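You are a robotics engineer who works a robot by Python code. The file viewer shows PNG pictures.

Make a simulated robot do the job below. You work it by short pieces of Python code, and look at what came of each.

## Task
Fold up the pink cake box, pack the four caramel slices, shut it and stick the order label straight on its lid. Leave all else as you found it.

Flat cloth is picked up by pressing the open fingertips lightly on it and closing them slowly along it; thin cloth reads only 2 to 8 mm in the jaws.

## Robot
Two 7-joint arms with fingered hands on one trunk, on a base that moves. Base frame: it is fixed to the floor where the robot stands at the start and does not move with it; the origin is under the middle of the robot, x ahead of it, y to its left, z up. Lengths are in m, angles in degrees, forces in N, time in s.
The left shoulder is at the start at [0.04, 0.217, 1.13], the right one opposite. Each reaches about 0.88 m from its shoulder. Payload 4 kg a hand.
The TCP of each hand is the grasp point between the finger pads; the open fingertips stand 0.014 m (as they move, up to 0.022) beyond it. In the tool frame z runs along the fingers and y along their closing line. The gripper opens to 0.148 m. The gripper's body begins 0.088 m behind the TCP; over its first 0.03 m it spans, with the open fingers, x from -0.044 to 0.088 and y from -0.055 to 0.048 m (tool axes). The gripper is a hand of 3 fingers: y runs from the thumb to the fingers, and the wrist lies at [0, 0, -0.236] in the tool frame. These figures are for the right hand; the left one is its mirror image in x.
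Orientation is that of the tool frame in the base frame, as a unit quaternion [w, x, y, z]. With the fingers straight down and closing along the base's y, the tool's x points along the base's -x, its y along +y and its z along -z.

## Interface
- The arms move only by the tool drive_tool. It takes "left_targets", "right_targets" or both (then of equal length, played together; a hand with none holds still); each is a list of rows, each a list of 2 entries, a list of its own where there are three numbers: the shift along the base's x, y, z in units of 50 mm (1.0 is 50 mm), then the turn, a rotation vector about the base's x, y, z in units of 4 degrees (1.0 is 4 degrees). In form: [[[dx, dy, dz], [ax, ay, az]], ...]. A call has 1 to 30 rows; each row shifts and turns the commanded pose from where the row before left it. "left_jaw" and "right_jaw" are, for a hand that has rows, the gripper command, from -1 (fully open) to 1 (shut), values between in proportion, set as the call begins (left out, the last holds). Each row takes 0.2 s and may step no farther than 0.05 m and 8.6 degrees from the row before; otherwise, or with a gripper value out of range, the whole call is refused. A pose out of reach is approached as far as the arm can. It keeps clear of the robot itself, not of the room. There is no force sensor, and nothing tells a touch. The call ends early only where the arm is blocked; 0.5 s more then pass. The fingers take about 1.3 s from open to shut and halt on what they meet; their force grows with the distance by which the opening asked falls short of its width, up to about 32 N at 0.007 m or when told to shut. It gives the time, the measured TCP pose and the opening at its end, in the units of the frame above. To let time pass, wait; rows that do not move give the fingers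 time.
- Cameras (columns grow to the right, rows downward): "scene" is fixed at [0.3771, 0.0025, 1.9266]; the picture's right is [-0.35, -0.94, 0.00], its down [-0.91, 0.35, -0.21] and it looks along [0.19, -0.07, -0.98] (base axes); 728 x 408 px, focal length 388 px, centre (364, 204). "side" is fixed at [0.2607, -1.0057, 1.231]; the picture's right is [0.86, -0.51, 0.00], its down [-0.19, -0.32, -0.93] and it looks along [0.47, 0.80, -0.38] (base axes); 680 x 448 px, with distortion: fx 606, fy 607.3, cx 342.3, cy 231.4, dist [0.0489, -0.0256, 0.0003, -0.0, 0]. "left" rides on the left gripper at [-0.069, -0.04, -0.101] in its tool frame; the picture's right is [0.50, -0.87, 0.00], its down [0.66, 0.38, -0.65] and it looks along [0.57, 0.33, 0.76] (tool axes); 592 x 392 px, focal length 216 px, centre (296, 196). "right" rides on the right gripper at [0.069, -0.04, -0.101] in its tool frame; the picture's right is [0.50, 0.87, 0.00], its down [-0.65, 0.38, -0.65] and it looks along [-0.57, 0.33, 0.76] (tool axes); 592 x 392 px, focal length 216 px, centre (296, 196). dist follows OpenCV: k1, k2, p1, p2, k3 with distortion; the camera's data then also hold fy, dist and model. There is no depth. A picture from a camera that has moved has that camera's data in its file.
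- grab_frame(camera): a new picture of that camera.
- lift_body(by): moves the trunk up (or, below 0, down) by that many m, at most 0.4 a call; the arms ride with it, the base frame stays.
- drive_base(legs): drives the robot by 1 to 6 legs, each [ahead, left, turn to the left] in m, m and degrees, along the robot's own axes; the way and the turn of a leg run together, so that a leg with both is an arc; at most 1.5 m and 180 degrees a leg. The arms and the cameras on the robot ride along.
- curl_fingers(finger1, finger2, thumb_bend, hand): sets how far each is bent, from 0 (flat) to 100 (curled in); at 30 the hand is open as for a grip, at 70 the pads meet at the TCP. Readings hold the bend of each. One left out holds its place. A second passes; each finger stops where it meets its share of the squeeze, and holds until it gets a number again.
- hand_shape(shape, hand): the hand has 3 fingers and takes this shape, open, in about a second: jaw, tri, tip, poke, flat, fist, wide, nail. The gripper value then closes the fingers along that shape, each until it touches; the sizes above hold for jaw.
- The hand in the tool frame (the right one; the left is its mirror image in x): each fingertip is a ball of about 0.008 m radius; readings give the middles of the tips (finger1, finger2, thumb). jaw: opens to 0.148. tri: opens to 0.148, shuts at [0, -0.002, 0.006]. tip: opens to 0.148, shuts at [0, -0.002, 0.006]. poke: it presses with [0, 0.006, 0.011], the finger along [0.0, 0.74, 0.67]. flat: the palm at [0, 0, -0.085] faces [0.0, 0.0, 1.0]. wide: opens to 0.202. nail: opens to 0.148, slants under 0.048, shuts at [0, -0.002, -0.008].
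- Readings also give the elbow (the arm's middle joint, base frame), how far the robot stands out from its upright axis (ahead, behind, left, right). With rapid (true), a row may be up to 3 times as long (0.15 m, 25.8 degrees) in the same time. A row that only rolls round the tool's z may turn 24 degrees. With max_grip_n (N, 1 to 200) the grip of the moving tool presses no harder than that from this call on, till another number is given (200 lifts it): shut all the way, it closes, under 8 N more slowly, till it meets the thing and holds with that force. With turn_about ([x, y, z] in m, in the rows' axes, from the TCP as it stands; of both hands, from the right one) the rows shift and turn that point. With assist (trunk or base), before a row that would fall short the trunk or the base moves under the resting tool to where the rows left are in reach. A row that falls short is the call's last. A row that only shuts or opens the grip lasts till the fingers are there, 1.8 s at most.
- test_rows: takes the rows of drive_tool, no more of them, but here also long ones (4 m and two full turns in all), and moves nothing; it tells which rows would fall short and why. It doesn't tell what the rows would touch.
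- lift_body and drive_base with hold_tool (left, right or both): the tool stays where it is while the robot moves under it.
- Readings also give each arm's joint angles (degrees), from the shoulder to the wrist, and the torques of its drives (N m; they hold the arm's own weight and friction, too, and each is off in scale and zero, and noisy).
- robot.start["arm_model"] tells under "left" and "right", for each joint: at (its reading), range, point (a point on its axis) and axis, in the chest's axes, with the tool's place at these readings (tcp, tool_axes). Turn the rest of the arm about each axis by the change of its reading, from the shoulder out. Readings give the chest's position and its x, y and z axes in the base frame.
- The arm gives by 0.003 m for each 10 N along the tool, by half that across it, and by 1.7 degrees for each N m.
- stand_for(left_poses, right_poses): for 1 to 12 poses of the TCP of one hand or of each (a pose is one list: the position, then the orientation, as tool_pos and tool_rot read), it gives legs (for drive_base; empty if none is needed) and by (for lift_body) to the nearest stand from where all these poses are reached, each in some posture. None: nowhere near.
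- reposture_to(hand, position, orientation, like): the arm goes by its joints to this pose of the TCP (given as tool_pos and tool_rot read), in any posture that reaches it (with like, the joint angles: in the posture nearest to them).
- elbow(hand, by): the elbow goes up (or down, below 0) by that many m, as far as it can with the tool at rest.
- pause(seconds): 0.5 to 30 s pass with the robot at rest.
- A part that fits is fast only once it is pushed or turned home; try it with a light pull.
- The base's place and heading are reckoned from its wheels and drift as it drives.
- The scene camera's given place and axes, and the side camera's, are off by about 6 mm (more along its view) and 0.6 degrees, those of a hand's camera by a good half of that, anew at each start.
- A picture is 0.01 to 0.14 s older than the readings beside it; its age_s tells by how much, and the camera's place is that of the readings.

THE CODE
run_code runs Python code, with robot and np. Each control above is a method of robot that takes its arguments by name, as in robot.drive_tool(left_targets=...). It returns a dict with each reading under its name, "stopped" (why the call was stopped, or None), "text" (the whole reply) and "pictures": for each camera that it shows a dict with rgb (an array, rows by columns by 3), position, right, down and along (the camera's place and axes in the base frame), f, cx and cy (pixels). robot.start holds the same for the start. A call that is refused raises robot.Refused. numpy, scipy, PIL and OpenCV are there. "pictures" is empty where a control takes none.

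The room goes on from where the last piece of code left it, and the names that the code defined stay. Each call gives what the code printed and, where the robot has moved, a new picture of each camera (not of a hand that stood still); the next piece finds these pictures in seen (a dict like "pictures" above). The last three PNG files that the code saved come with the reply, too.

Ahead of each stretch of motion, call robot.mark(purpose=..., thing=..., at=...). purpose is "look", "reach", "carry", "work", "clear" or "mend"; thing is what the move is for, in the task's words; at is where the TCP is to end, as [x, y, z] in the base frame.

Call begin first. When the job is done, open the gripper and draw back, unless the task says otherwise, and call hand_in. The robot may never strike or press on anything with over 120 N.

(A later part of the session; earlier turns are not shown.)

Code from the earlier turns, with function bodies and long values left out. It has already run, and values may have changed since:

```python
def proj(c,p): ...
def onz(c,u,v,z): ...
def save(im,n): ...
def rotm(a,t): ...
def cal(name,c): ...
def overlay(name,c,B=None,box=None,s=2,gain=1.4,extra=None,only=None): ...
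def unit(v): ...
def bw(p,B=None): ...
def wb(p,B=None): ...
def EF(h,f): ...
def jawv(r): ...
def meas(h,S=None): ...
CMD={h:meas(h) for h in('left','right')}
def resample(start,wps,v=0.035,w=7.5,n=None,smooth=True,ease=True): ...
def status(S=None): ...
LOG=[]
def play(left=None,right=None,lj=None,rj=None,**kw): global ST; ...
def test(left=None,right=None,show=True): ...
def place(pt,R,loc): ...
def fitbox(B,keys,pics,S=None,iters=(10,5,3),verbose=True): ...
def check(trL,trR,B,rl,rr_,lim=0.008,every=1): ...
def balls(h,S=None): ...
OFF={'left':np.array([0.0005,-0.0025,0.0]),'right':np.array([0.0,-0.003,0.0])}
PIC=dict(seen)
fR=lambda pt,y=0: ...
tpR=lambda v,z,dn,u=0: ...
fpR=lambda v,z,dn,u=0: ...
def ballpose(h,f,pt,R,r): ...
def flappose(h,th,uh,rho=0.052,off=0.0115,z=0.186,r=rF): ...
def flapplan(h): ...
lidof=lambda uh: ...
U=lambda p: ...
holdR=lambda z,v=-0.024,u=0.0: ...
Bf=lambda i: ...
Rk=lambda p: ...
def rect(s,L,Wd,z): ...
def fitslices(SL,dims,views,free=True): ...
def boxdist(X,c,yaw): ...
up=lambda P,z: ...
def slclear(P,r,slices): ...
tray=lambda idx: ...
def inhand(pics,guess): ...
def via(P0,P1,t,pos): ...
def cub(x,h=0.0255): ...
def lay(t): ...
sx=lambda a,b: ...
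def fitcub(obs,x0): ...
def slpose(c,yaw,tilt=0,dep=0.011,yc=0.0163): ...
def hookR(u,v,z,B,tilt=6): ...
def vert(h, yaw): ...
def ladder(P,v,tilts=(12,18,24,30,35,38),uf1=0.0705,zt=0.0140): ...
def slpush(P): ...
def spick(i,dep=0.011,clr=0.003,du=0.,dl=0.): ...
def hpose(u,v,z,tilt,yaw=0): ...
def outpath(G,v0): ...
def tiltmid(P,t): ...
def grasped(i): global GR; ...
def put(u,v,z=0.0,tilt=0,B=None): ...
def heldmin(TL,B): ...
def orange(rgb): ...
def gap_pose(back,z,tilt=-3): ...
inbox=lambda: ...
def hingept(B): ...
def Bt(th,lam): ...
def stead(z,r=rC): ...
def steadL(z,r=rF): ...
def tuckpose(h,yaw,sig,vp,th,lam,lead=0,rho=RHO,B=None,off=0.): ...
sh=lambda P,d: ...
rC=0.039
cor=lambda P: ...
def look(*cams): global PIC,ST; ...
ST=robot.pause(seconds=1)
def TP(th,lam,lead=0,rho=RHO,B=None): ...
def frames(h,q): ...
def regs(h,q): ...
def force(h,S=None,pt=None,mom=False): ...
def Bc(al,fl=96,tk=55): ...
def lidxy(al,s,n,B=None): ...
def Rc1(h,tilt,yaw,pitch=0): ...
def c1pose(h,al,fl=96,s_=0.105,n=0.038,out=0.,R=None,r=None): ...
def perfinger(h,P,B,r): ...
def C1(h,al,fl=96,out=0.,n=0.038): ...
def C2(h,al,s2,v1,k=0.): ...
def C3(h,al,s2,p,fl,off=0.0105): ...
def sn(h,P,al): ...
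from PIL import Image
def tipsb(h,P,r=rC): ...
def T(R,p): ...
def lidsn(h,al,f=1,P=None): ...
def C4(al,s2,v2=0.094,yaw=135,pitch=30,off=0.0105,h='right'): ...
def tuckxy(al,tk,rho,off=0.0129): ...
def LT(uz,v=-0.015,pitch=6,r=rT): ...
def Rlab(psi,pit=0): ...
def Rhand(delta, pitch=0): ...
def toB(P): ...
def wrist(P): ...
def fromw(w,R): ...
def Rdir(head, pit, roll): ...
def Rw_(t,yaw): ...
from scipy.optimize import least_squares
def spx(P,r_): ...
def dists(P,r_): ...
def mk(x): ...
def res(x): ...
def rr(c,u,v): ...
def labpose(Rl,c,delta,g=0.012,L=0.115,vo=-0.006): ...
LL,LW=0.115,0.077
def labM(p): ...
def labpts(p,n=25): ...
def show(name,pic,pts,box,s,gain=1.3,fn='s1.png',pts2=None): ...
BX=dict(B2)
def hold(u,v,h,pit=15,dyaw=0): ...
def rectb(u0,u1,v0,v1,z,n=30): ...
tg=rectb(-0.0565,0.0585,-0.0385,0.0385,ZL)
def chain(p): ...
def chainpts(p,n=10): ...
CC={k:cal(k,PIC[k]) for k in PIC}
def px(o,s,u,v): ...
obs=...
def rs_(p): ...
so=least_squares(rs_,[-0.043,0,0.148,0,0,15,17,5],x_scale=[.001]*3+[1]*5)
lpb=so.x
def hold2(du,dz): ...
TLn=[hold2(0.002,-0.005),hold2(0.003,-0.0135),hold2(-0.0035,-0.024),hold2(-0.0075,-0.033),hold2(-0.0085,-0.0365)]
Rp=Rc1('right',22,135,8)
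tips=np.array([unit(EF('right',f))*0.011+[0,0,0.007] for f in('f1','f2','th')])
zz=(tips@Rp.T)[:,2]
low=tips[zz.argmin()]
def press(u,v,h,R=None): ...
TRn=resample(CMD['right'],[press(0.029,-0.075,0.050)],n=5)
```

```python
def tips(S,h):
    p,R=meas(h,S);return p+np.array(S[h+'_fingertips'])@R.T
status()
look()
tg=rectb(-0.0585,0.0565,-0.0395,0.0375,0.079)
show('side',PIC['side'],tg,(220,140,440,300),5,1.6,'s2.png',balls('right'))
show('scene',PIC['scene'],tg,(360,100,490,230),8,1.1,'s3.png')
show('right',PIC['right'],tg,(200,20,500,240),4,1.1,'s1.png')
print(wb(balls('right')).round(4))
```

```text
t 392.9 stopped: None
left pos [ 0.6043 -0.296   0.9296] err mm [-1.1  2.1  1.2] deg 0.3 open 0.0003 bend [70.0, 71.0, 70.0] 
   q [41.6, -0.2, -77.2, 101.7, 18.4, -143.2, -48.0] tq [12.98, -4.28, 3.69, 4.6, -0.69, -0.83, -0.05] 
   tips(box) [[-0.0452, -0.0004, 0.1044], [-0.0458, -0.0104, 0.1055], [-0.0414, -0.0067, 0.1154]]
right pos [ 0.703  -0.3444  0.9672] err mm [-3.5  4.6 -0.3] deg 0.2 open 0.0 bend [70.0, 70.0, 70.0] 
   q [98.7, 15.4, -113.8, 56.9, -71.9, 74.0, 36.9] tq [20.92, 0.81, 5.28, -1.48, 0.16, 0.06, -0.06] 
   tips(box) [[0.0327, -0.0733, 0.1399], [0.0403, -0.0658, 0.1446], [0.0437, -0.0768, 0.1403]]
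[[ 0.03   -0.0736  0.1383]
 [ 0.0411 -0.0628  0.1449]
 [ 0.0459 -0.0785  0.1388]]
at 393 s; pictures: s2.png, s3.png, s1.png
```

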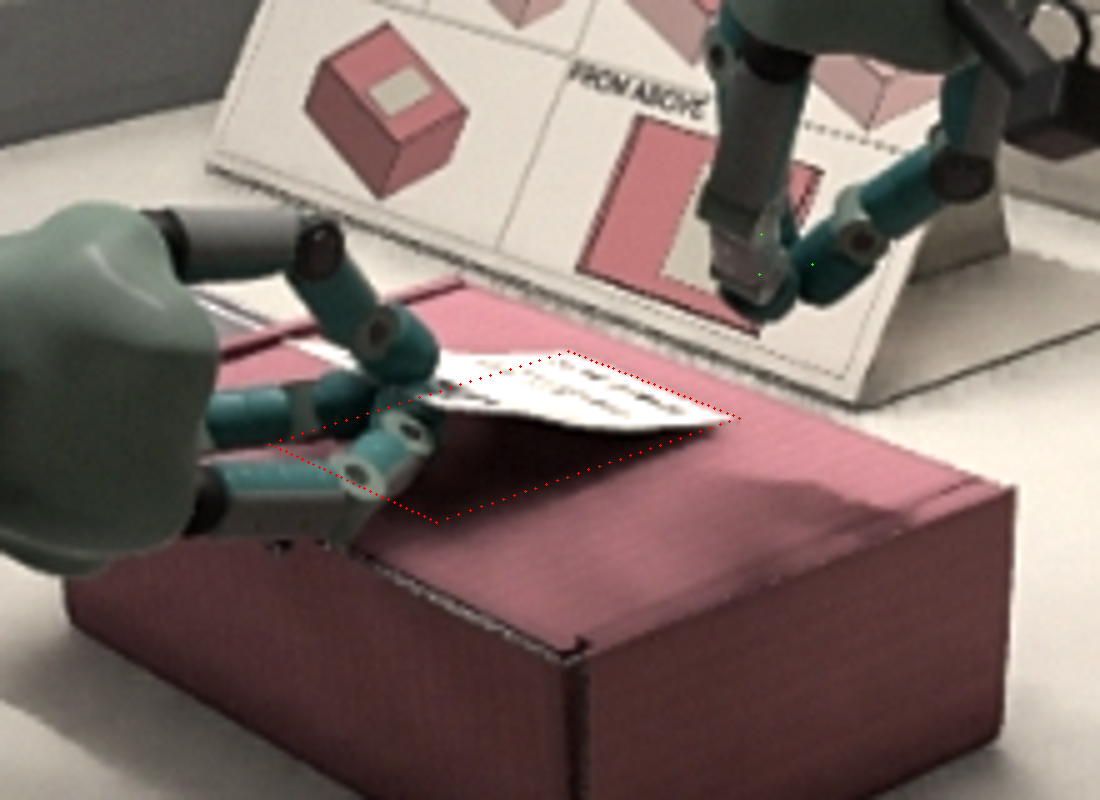

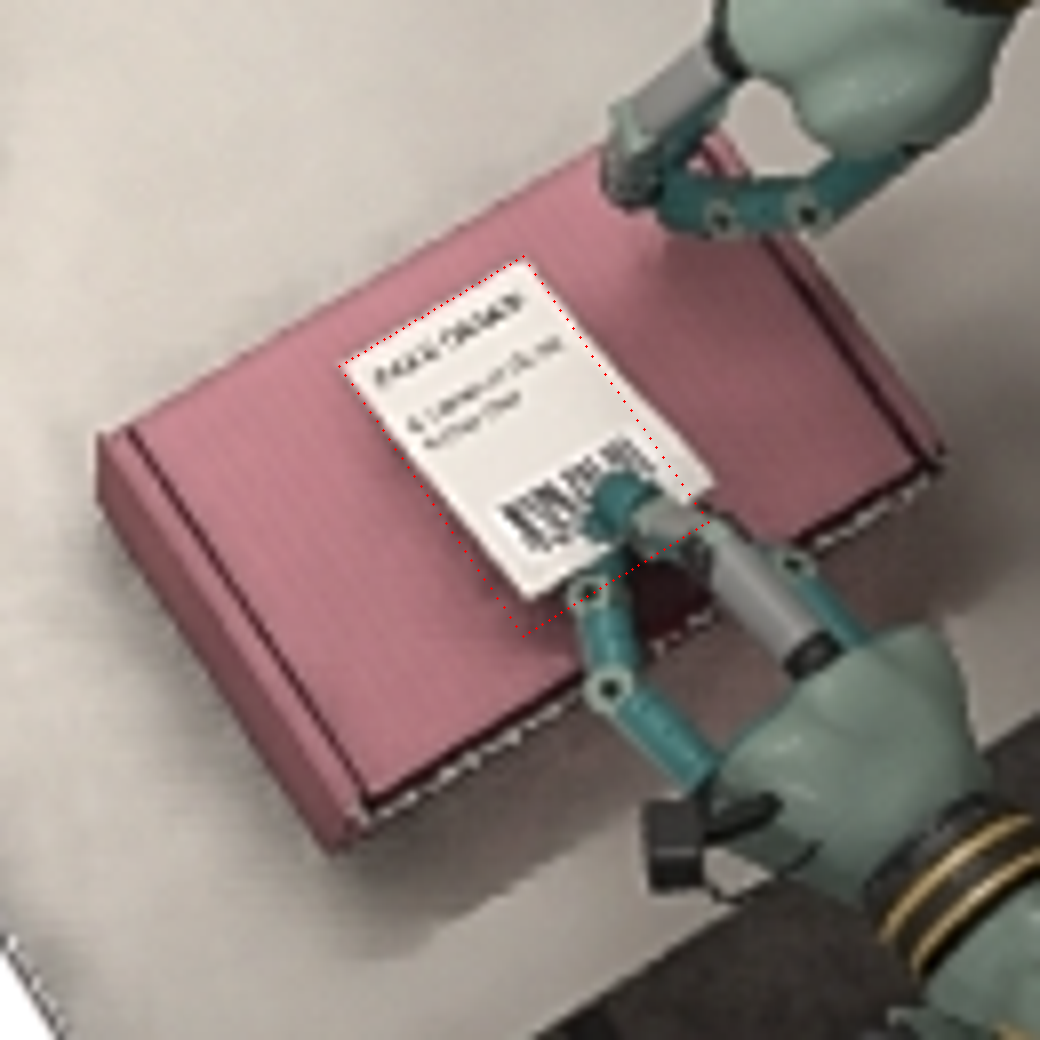

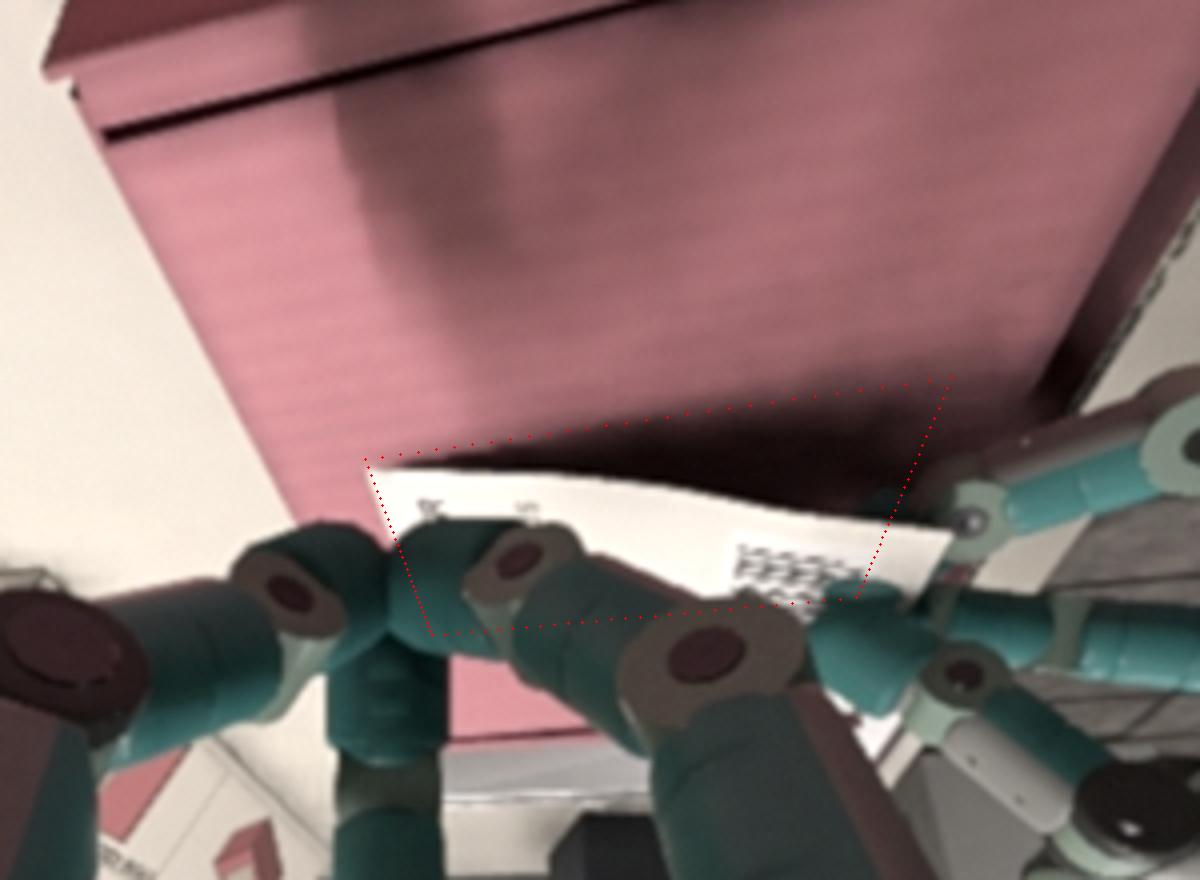

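```python
cs=cal('scene',PIC['scene'])
pts={n:wb(onz(cs,*px((360,100),8,*uv),0.82+z)) for n,uv,z in(('BL',(340,365),0.080),('BR',(524,259),0.080),('FL',(526,601),0.113),('FR',(716,483),0.113))}
for n in pts: print(n,pts[n].round(4))
d=(pts['BL']+pts['BR']-pts['FL']-pts['FR'])/2;e=(pts['BL']+pts['FL']-pts['BR']-pts['FR'])/2
y1,y2=np.degrees(np.arctan2(d[1],d[0])),np.degrees(np.arctan2(-e[0],e[1]));print(y1,y2)
if abs((y1+y2)/2+0.8)<1.5:
    TRo=[press(0.029,-0.058,0.047),press(0.029,-0.028,0.039),press(0.029,-0.007,0.027),press(0.029,-0.001,0.014),press(0.029,-0.001,0.004),press(0.029,-0.001,-0.002),press(0.029,-0.001,-0.0045)]
    Lc_=CMD['left'];TLo=[Lc_]*4+[sh(Lc_,[0.001,0,0]),sh(Lc_,[0.003,0,0]),sh(Lc_,[0.003,0,0])]
    robot.mark(purpose='work',thing='order label: press its far end on',at=[float(x) for x in TRo[-1][0]])
    play(left=TLo,right=TRo)
    status();look()
    show('side',PIC['side'],tg,(220,140,440,300),5,1.6,'s2.png',balls('right'))
    show('right',PIC['right'],tg,(200,20,520,260),4,1.1,'s1.png')
    show('left',PIC['left'],tg,(180,20,440,260),4,1.3,'s3.png')
    print(wb(balls('right')).round(4))
```

```text
BL [0.0567 0.0374 0.08  ]
BR [ 0.0553 -0.0388  0.08  ]
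FL [-0.054   0.0397  0.113 ]
FR [-0.0536 -0.037   0.113 ]
-1.0672893202637406 -0.36531310171874765
t 394.8 stopped: None
left pos [ 0.6052 -0.2949  0.9291] err mm [-3.1  2.6  0.7] deg 0.3 open 0.0003 bend [70.0, 71.0, 70.0] 
   q [42.0, 0.1, -77.5, 101.1, 18.4, -142.3, -47.8] tq [14.3, -3.63, 3.74, 3.86, -0.62, -0.75, -0.09] 
   tips(box) [[-0.0441, 0.0005, 0.1039], [-0.0447, -0.0095, 0.105], [-0.0403, -0.0058, 0.1149]]
right pos [ 0.6905 -0.2718  0.9174] err mm [-1.3  4.6  4.4] deg 0.4 open 0.0 bend [70.0, 70.0, 70.0] 
   q [94.2, 8.7, -115.2, 58.4, -72.2, 64.3, 47.2] tq [16.86, 0.64, 2.76, 0.44, -0.04, 0.28, -0.02] 
   tips(box) [[0.0338, -0.0007, 0.0899], [0.0419, 0.0087, 0.0927], [0.0457, -0.0022, 0.0908]]
[[ 0.0312 -0.0012  0.0882]
 [ 0.0423  0.0118  0.093 ]
 [ 0.0481 -0.0038  0.0895]]
at 395 s; pictures: scene, right, side, s2.png, s1.png, s3.png
```

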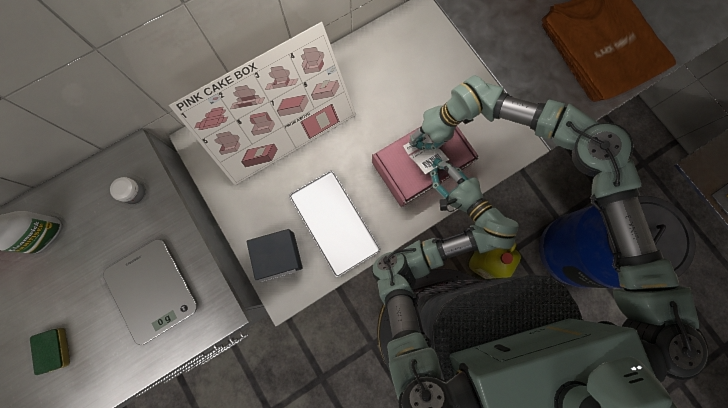

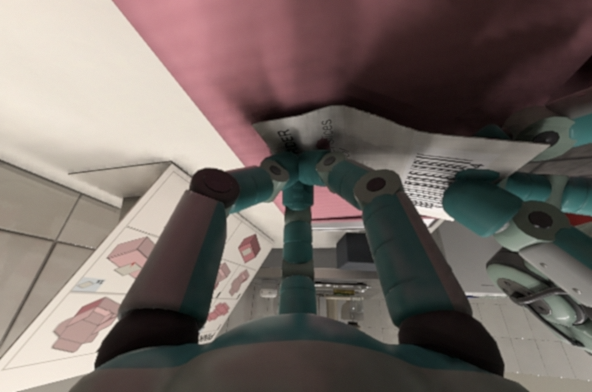

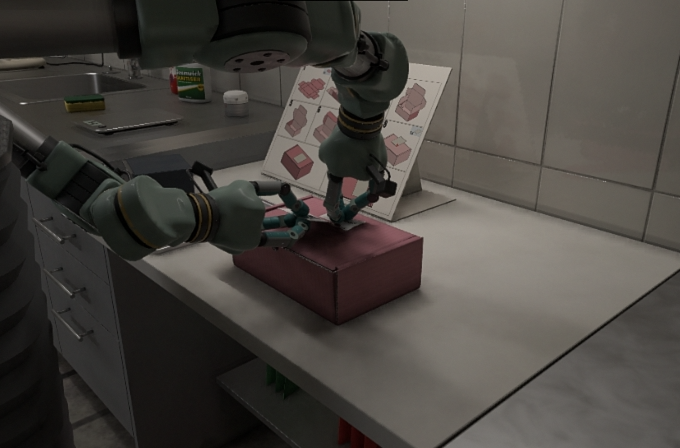

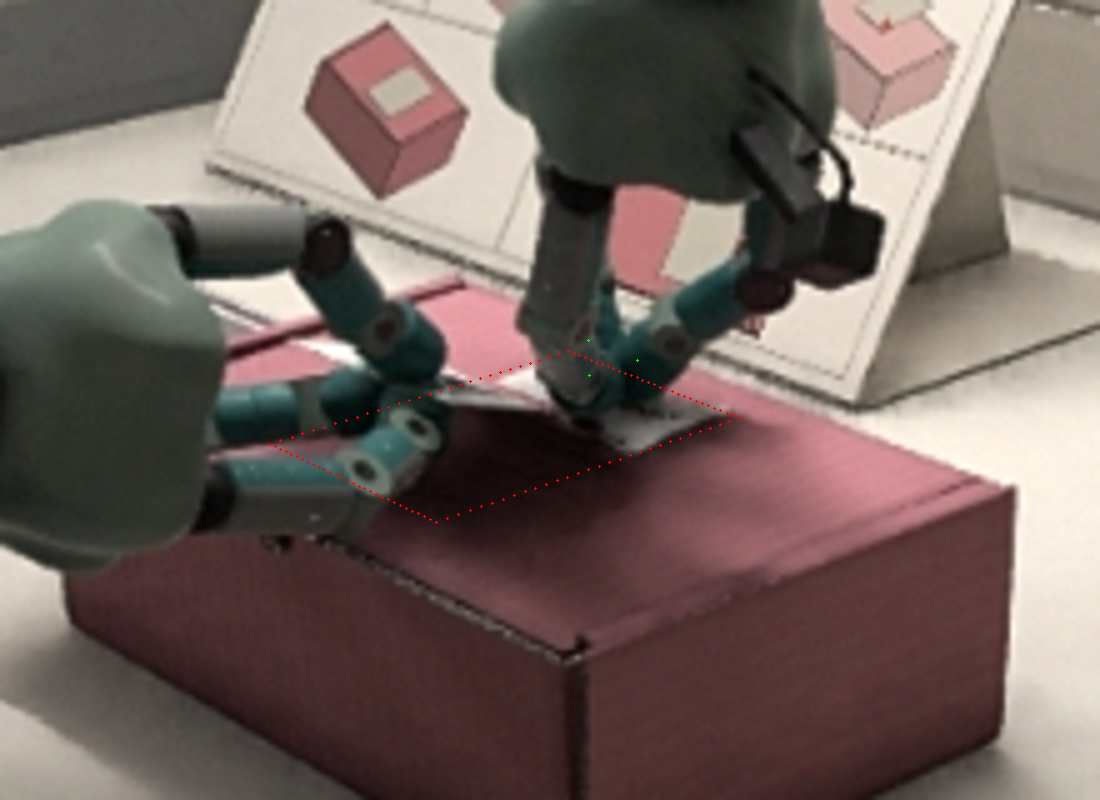

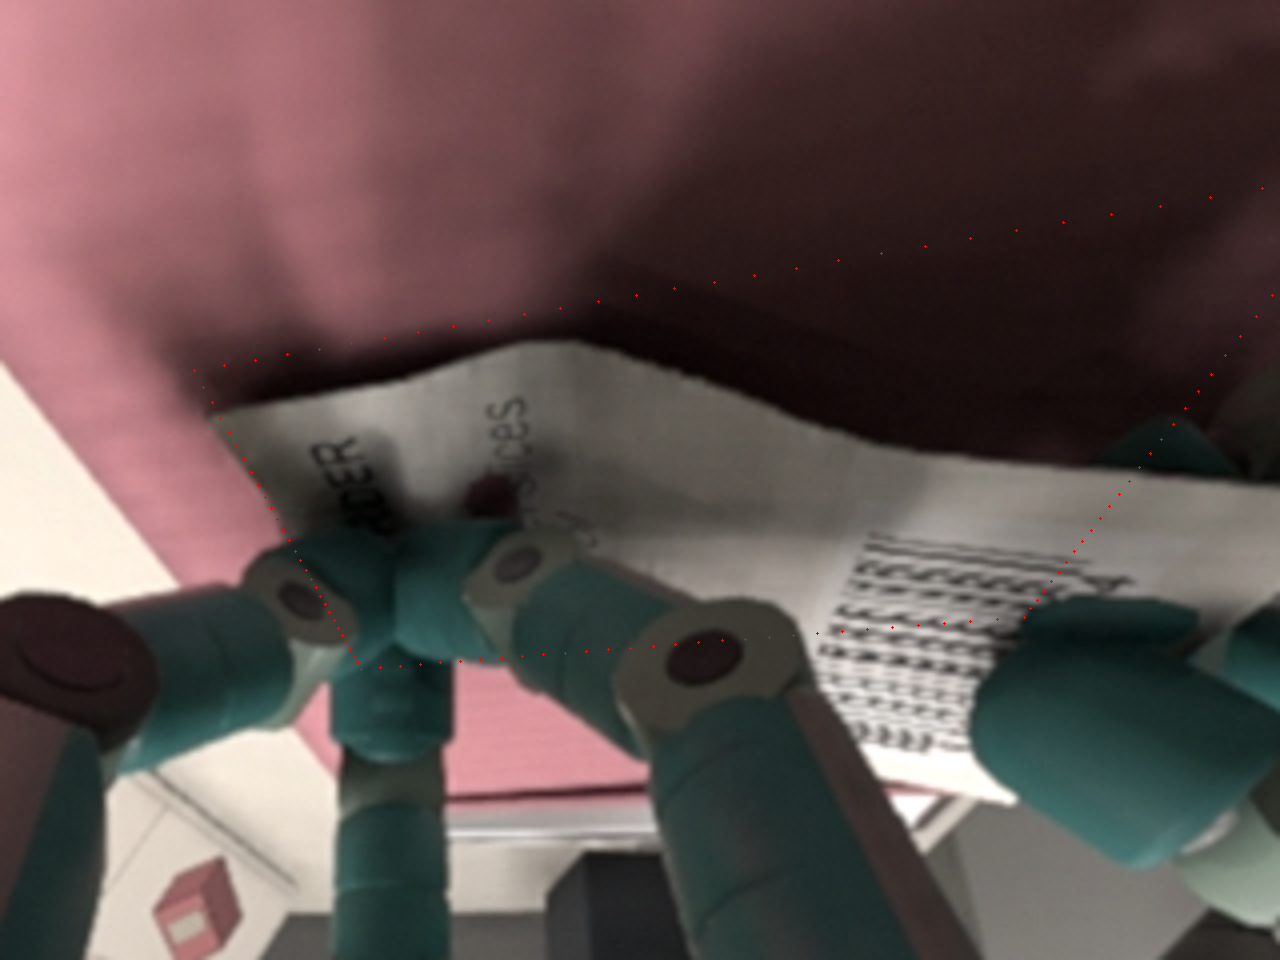

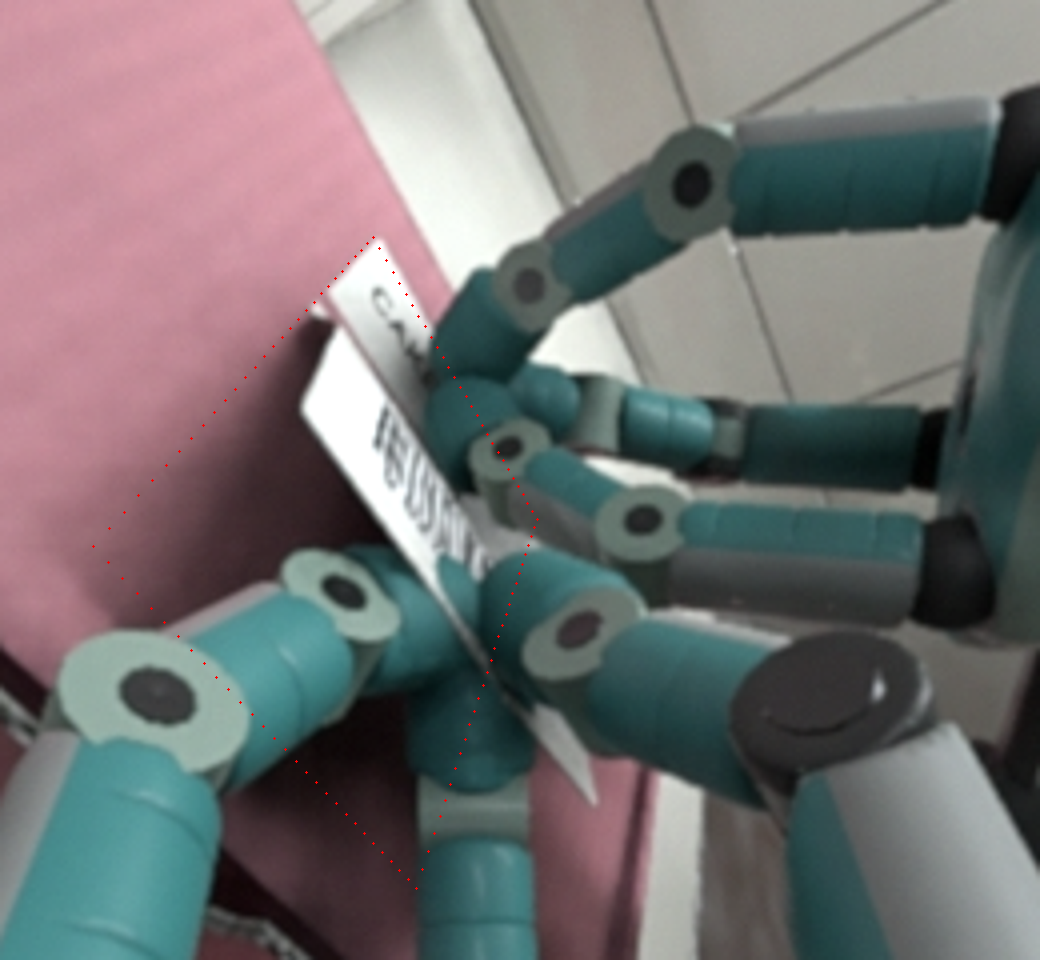

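```python
Lc_=CMD['left']
TLp=[sh(Lc_,d) for d in([0,0,0.002],[-0.004,0,0.003],[-0.014,0.001,0.004],[-0.027,0.004,0.006],[-0.034,0.012,0.010])]
robot.mark(purpose='clear',thing='order label',at=[float(x) for x in TLp[-1][0]])
play(left=TLp,lj=jawv(0.016))
status();look()
show('side',PIC['side'],tg,(220,140,440,300),5,1.8,'s2.png')
show('right',PIC['right'],tg,(200,0,592,260),3,1.5,'s1.png')
show('left',PIC['left'],tg,(160,20,440,260),4,1.3,'s3.png')
```

```text
t 396.9 stopped: None
left pos [ 0.5714 -0.29    0.9394] err mm [-1.2  2.5  1. ] deg 0.3 open 0.0157 bend [65.0, 65.0, 66.0] 
   q [37.0, -0.9, -75.9, 107.5, 16.5, -148.7, -49.5] tq [11.71, -4.86, 2.96, 4.42, -0.8, -0.62, 0.14] 
   tips(box) [[-0.0773, 0.021, 0.1102], [-0.0759, -0.0084, 0.1103], [-0.0708, 0.0059, 0.1327]]
right pos [ 0.6908 -0.271   0.9163] err mm [-1.   5.4  3.3] deg 0.1 open 0.0 bend [70.0, 70.0, 70.0] 
   q [94.1, 8.5, -115.1, 58.1, -72.1, 64.5, 46.9] tq [16.87, 1.76, 2.87, -1.31, -0.65, -0.18, 0.0] 
   tips(box) [[0.0353, 0.0022, 0.0888], [0.0423, 0.0094, 0.0916], [0.0444, -0.0018, 0.091]]
at 397 s; pictures: scene, left, side, s2.png, s1.png, s3.png
```

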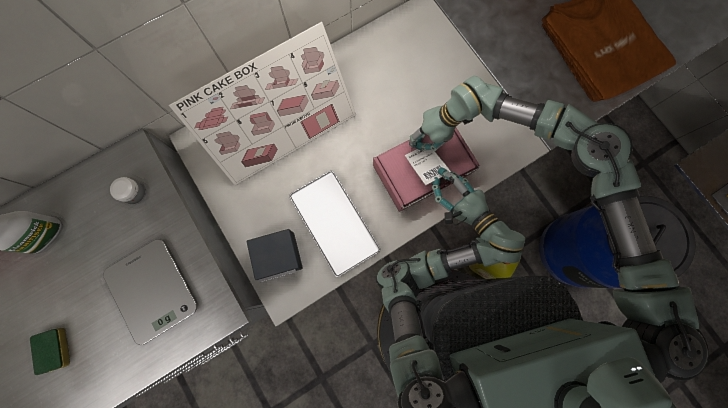

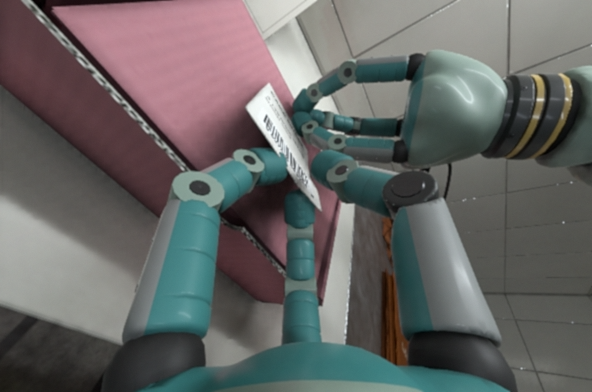

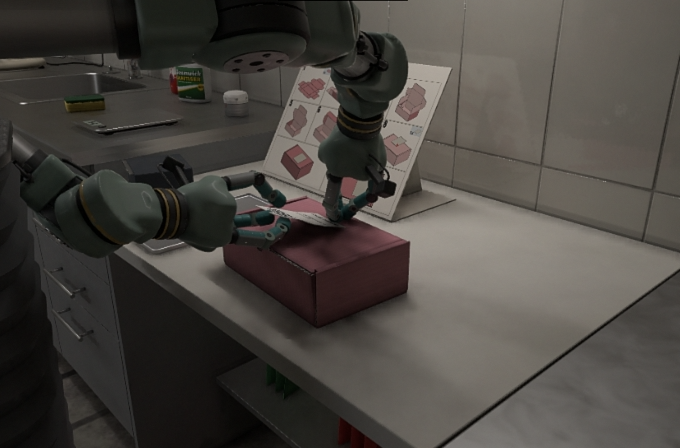

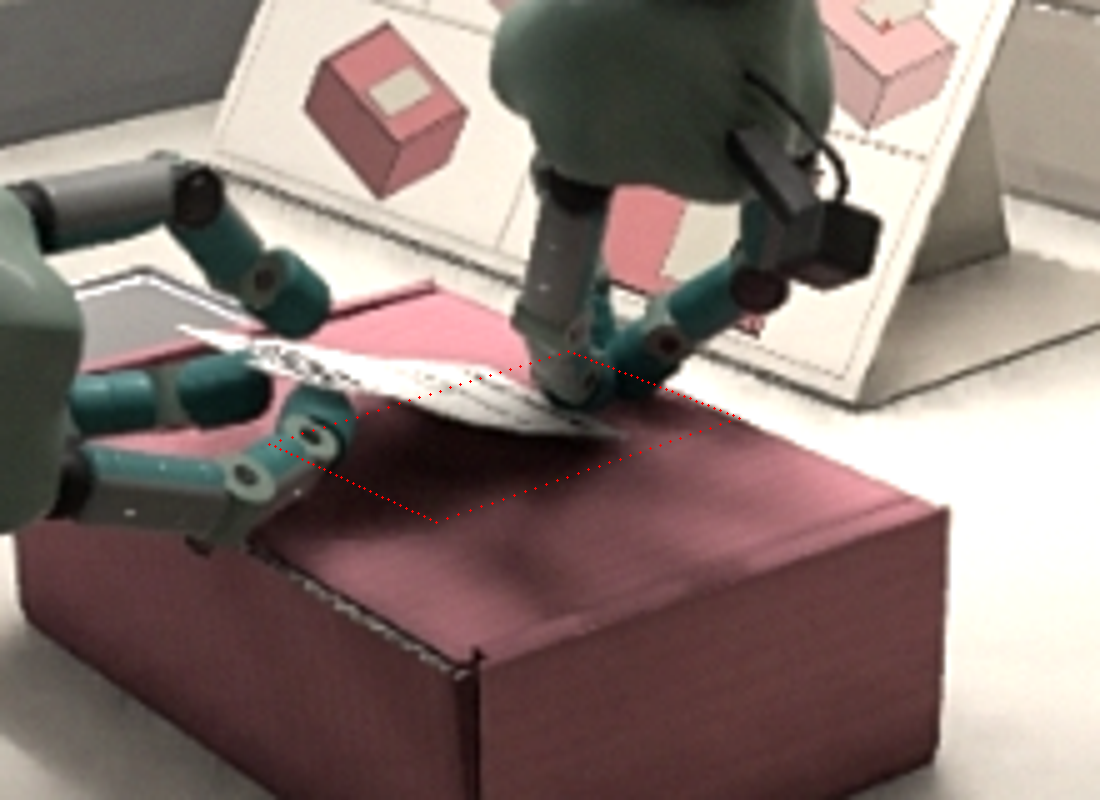

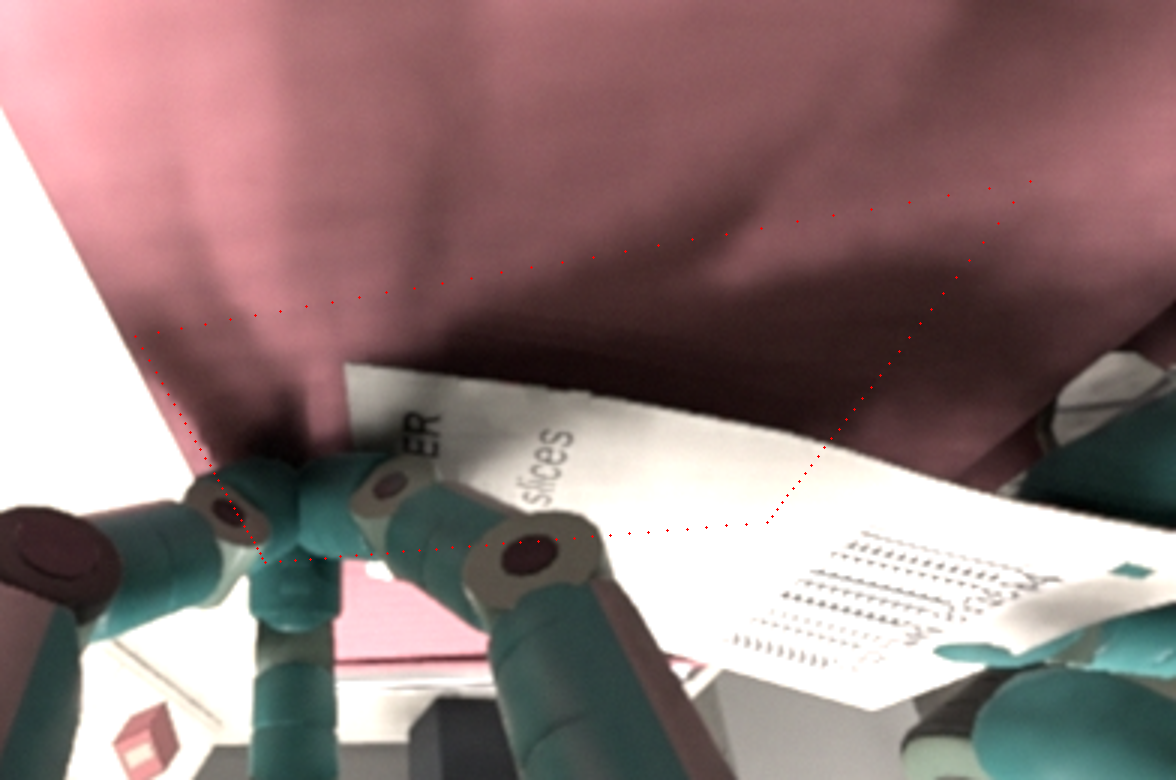

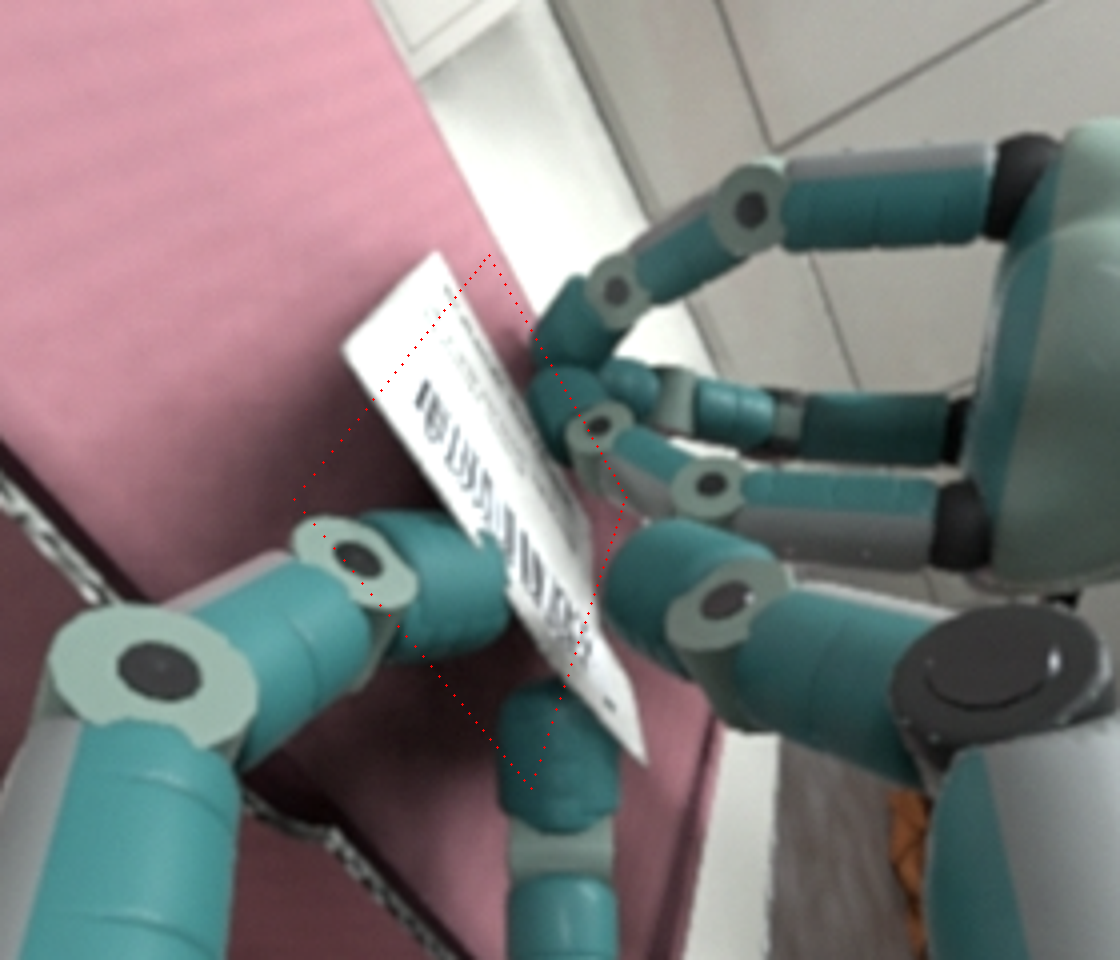

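```python
BXold=dict(BX)
B2=fitbox(dict(BX,x=BX['x']-0.016,y=BX['y']-0.002),['x','y','yaw'],{k:PIC[k] for k in('scene','side','left')},ST,(8,4,2));BX=dict(B2)
save(overlay('side',PIC['side'],BX,(200,160,440,340),4,2.2),'s2.png')
show('scene',PIC['scene'],rectb(-0.08,0.08,-0.1225,0.1225,0.08),(360,100,490,230),8,1.1,'s3.png')
Image.fromarray(PIC['right']['rgb']).resize((1184,784),Image.BICUBIC).save('s1.png')
print(wb(balls('left')).round(4),wb(balls('right')).round(4))
print([(round(s['time'],2) if 'time' in s else None,s['left_opening']) for s in LOG[-9:]]);print(list(LOG[-1].keys())[:6])
```

```text
{'x': (0.6346, 0.0001), 'y': (-0.2767, 0.0004), 'yaw': (7.8, 0.1)} [209, 189, 104] med 0.56
[[-0.0622  0.0139  0.1086]
 [-0.0584 -0.0207  0.1086]
 [-0.0534 -0.0034  0.1354]] [[ 0.0482 -0.0006  0.0873]
 [ 0.0578  0.0104  0.0919]
 [ 0.0625 -0.0056  0.0894]]
[(None, 0.0259), (None, 0.0259), (None, 0.0003), (None, 0.0003), (None, 0.0003), (None, 0.0003), (None, 0.0003), (None, 0.0003), (None, 0.0157)]
['stopped', 'text', 'clock', 'left_tool_pos', 'left_tool_rot', 'left_opening']
at 397 s; pictures: s2.png, s3.png, s1.png
```

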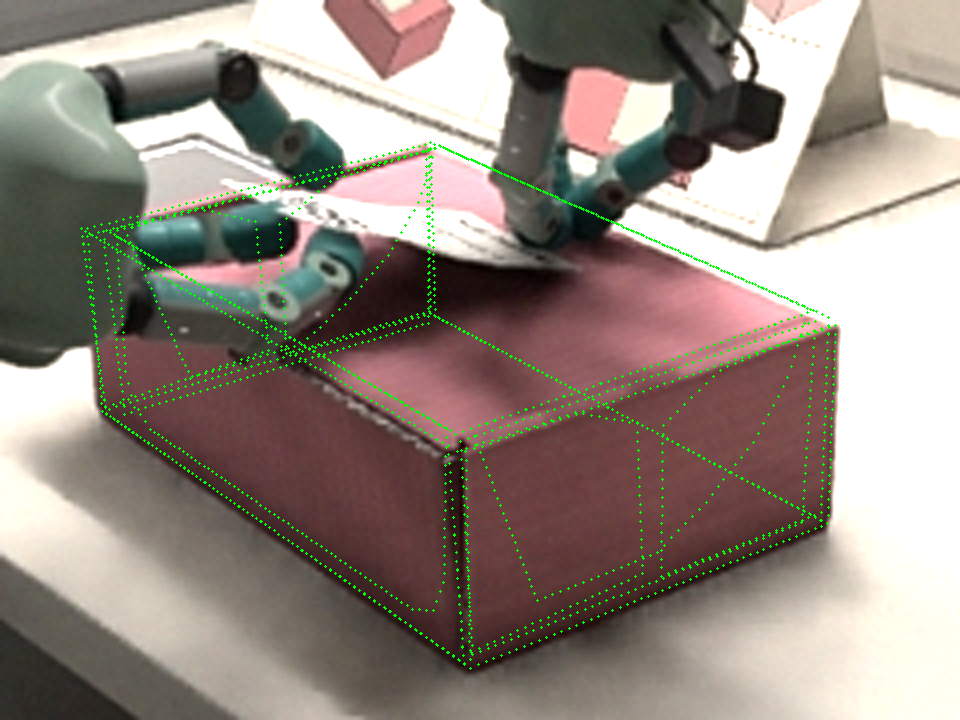

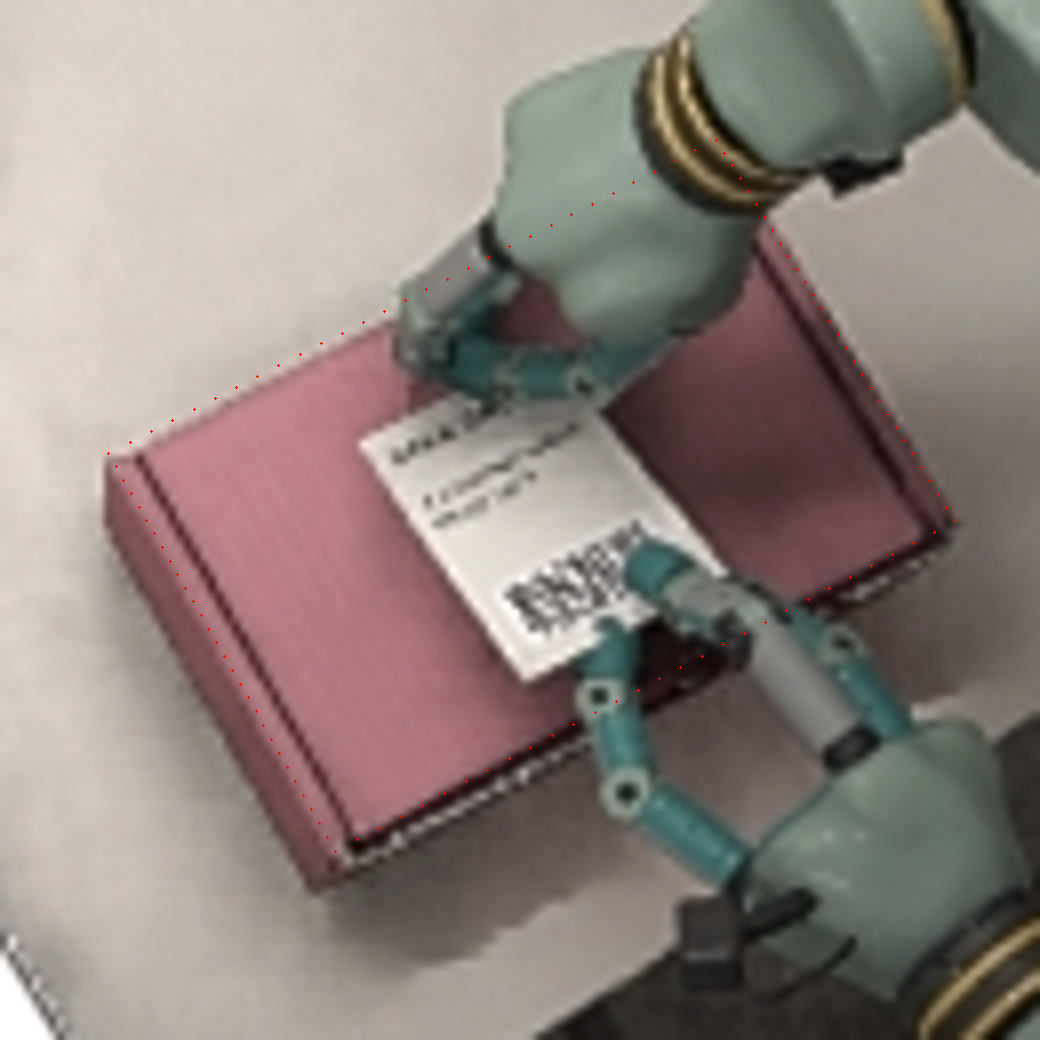

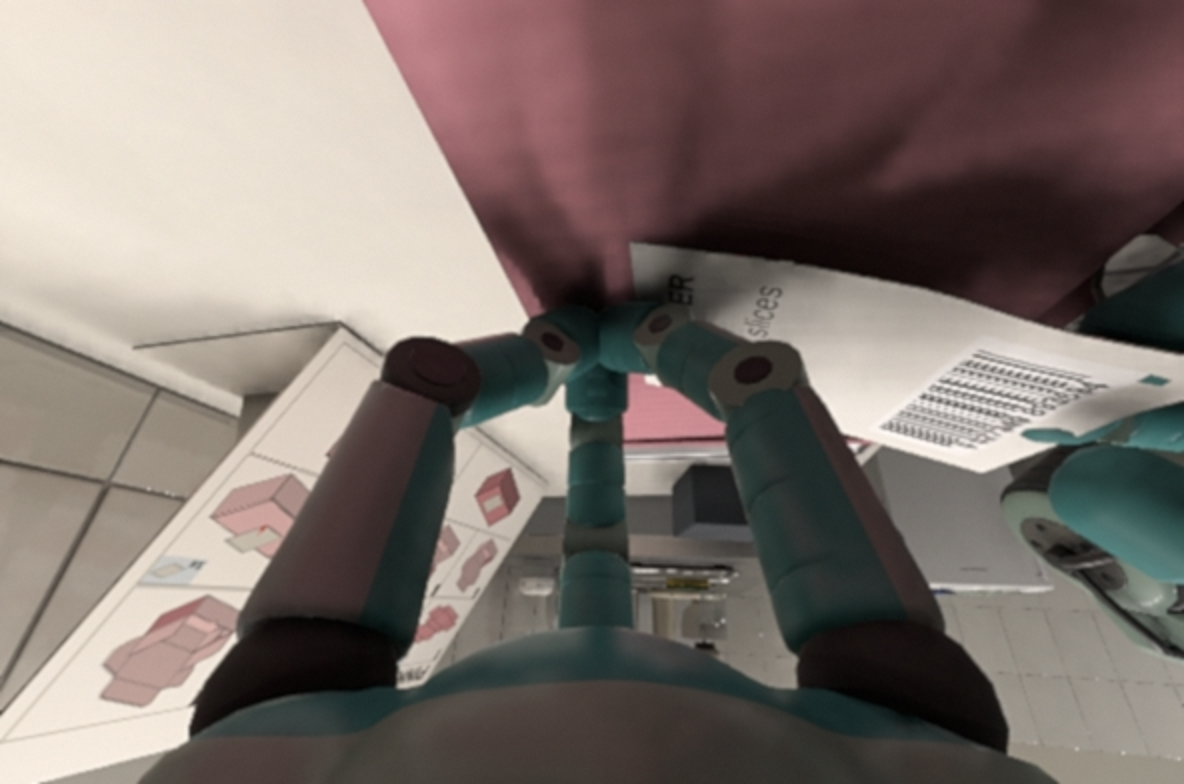

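```python
CC={k:cal(k,PIC[k]) for k in PIC}
obs=[('scene',3,0,px((360,100),8,358,442),1.5),('scene',0,0,px((360,100),8,526,683),1.5),
 ('right',3,1,px((0,0),2,631,243),.6),('right',0,0,px((0,0),2,980,471),.6),
 ('side',0,0,px((220,140),5,176,325),.7),('side',3,1,px((220,140),5,630,436),.7),
 ('left',0,0,px((160,20),4,342,348),.5),('left',0,1,px((160,20),4,647,765),.5),('left',3,0,px((160,20),4,436,252),.5)]
def rs_(p): 
    C=chain(p);return np.concatenate([w*(proj(CC[c],bw(C[k,s])[None])[0]-uv) for c,k,s,uv,w in obs]+[[0.3*(p[7]+5),0.3*(p[6]-3)]])
so=least_squares(rs_,[-0.065,0,0.118,3,0,20,0,-5],x_scale=[.001]*3+[1]*5);lpb=so.x;print(lpb.round(4));print(so.fun.round(1));print(chain(lpb).round(4))
p,R=meas('left');print('front corners in tool',((bw(chain(lpb)[0])-p)@R).round(4));print(ST['left_fingertips'])
show('scene',PIC['scene'],chainpts(lpb),(385,125,465,200),12,1.0,'s3.png')
show('left',PIC['left'],chainpts(lpb),(220,70,380,240),6,1.2,'s1.png')
show('right',PIC['right'],chainpts(lpb),(290,90,592,260),4,1.2,'s2.png')
cs=CC['scene']
for nm,uv in(('gapBL',(137,452)),('gapFL',(353,845)),('gapBR',(755,250)),('gapFR',(933,533))):
    print(nm,wb(onz(cs,*px((360,100),8,*uv),0.82+0.079)).round(4))
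```

```text
[-0.0642  0.0089  0.1187 -1.6961 -3.5311 20.2197  3.0281 -5.7315]
[-0.3 -0.  -0.9 -0.4 -1.3 -0.4  0.8  1.  -0.5 -0.8  1.3 -1.  -1.1 -0.7 -0.2  1.9 -1.1  1.  -0.2  0. ]
[[[-0.0639  0.0473  0.1165]
  [-0.0646 -0.0296  0.1209]]

 [[-0.028   0.0462  0.1032]
  [-0.0286 -0.0306  0.1077]]

 [[ 0.0072  0.0451  0.0881]
  [ 0.0066 -0.0318  0.0926]]

 [[ 0.0438  0.0441  0.0766]
  [ 0.0431 -0.0328  0.081 ]]]
front corners in tool [[-0.0515  0.0022  0.0066]
 [ 0.0248 -0.0012 -0.0031]]
[[-0.0153, 0.0083, 0.0058], [0.0142, 0.0076, 0.0059], [-0.0003, -0.0153, 0.0057]]
gapBL [0.0761 0.1135 0.079 ]
gapFL [-0.0807  0.1161  0.079 ]
gapBR [ 0.0383 -0.1136  0.079 ]
gapFR [-0.0799 -0.1139  0.079 ]
at 397 s; pictures: s3.png, s1.png, s2.png
```

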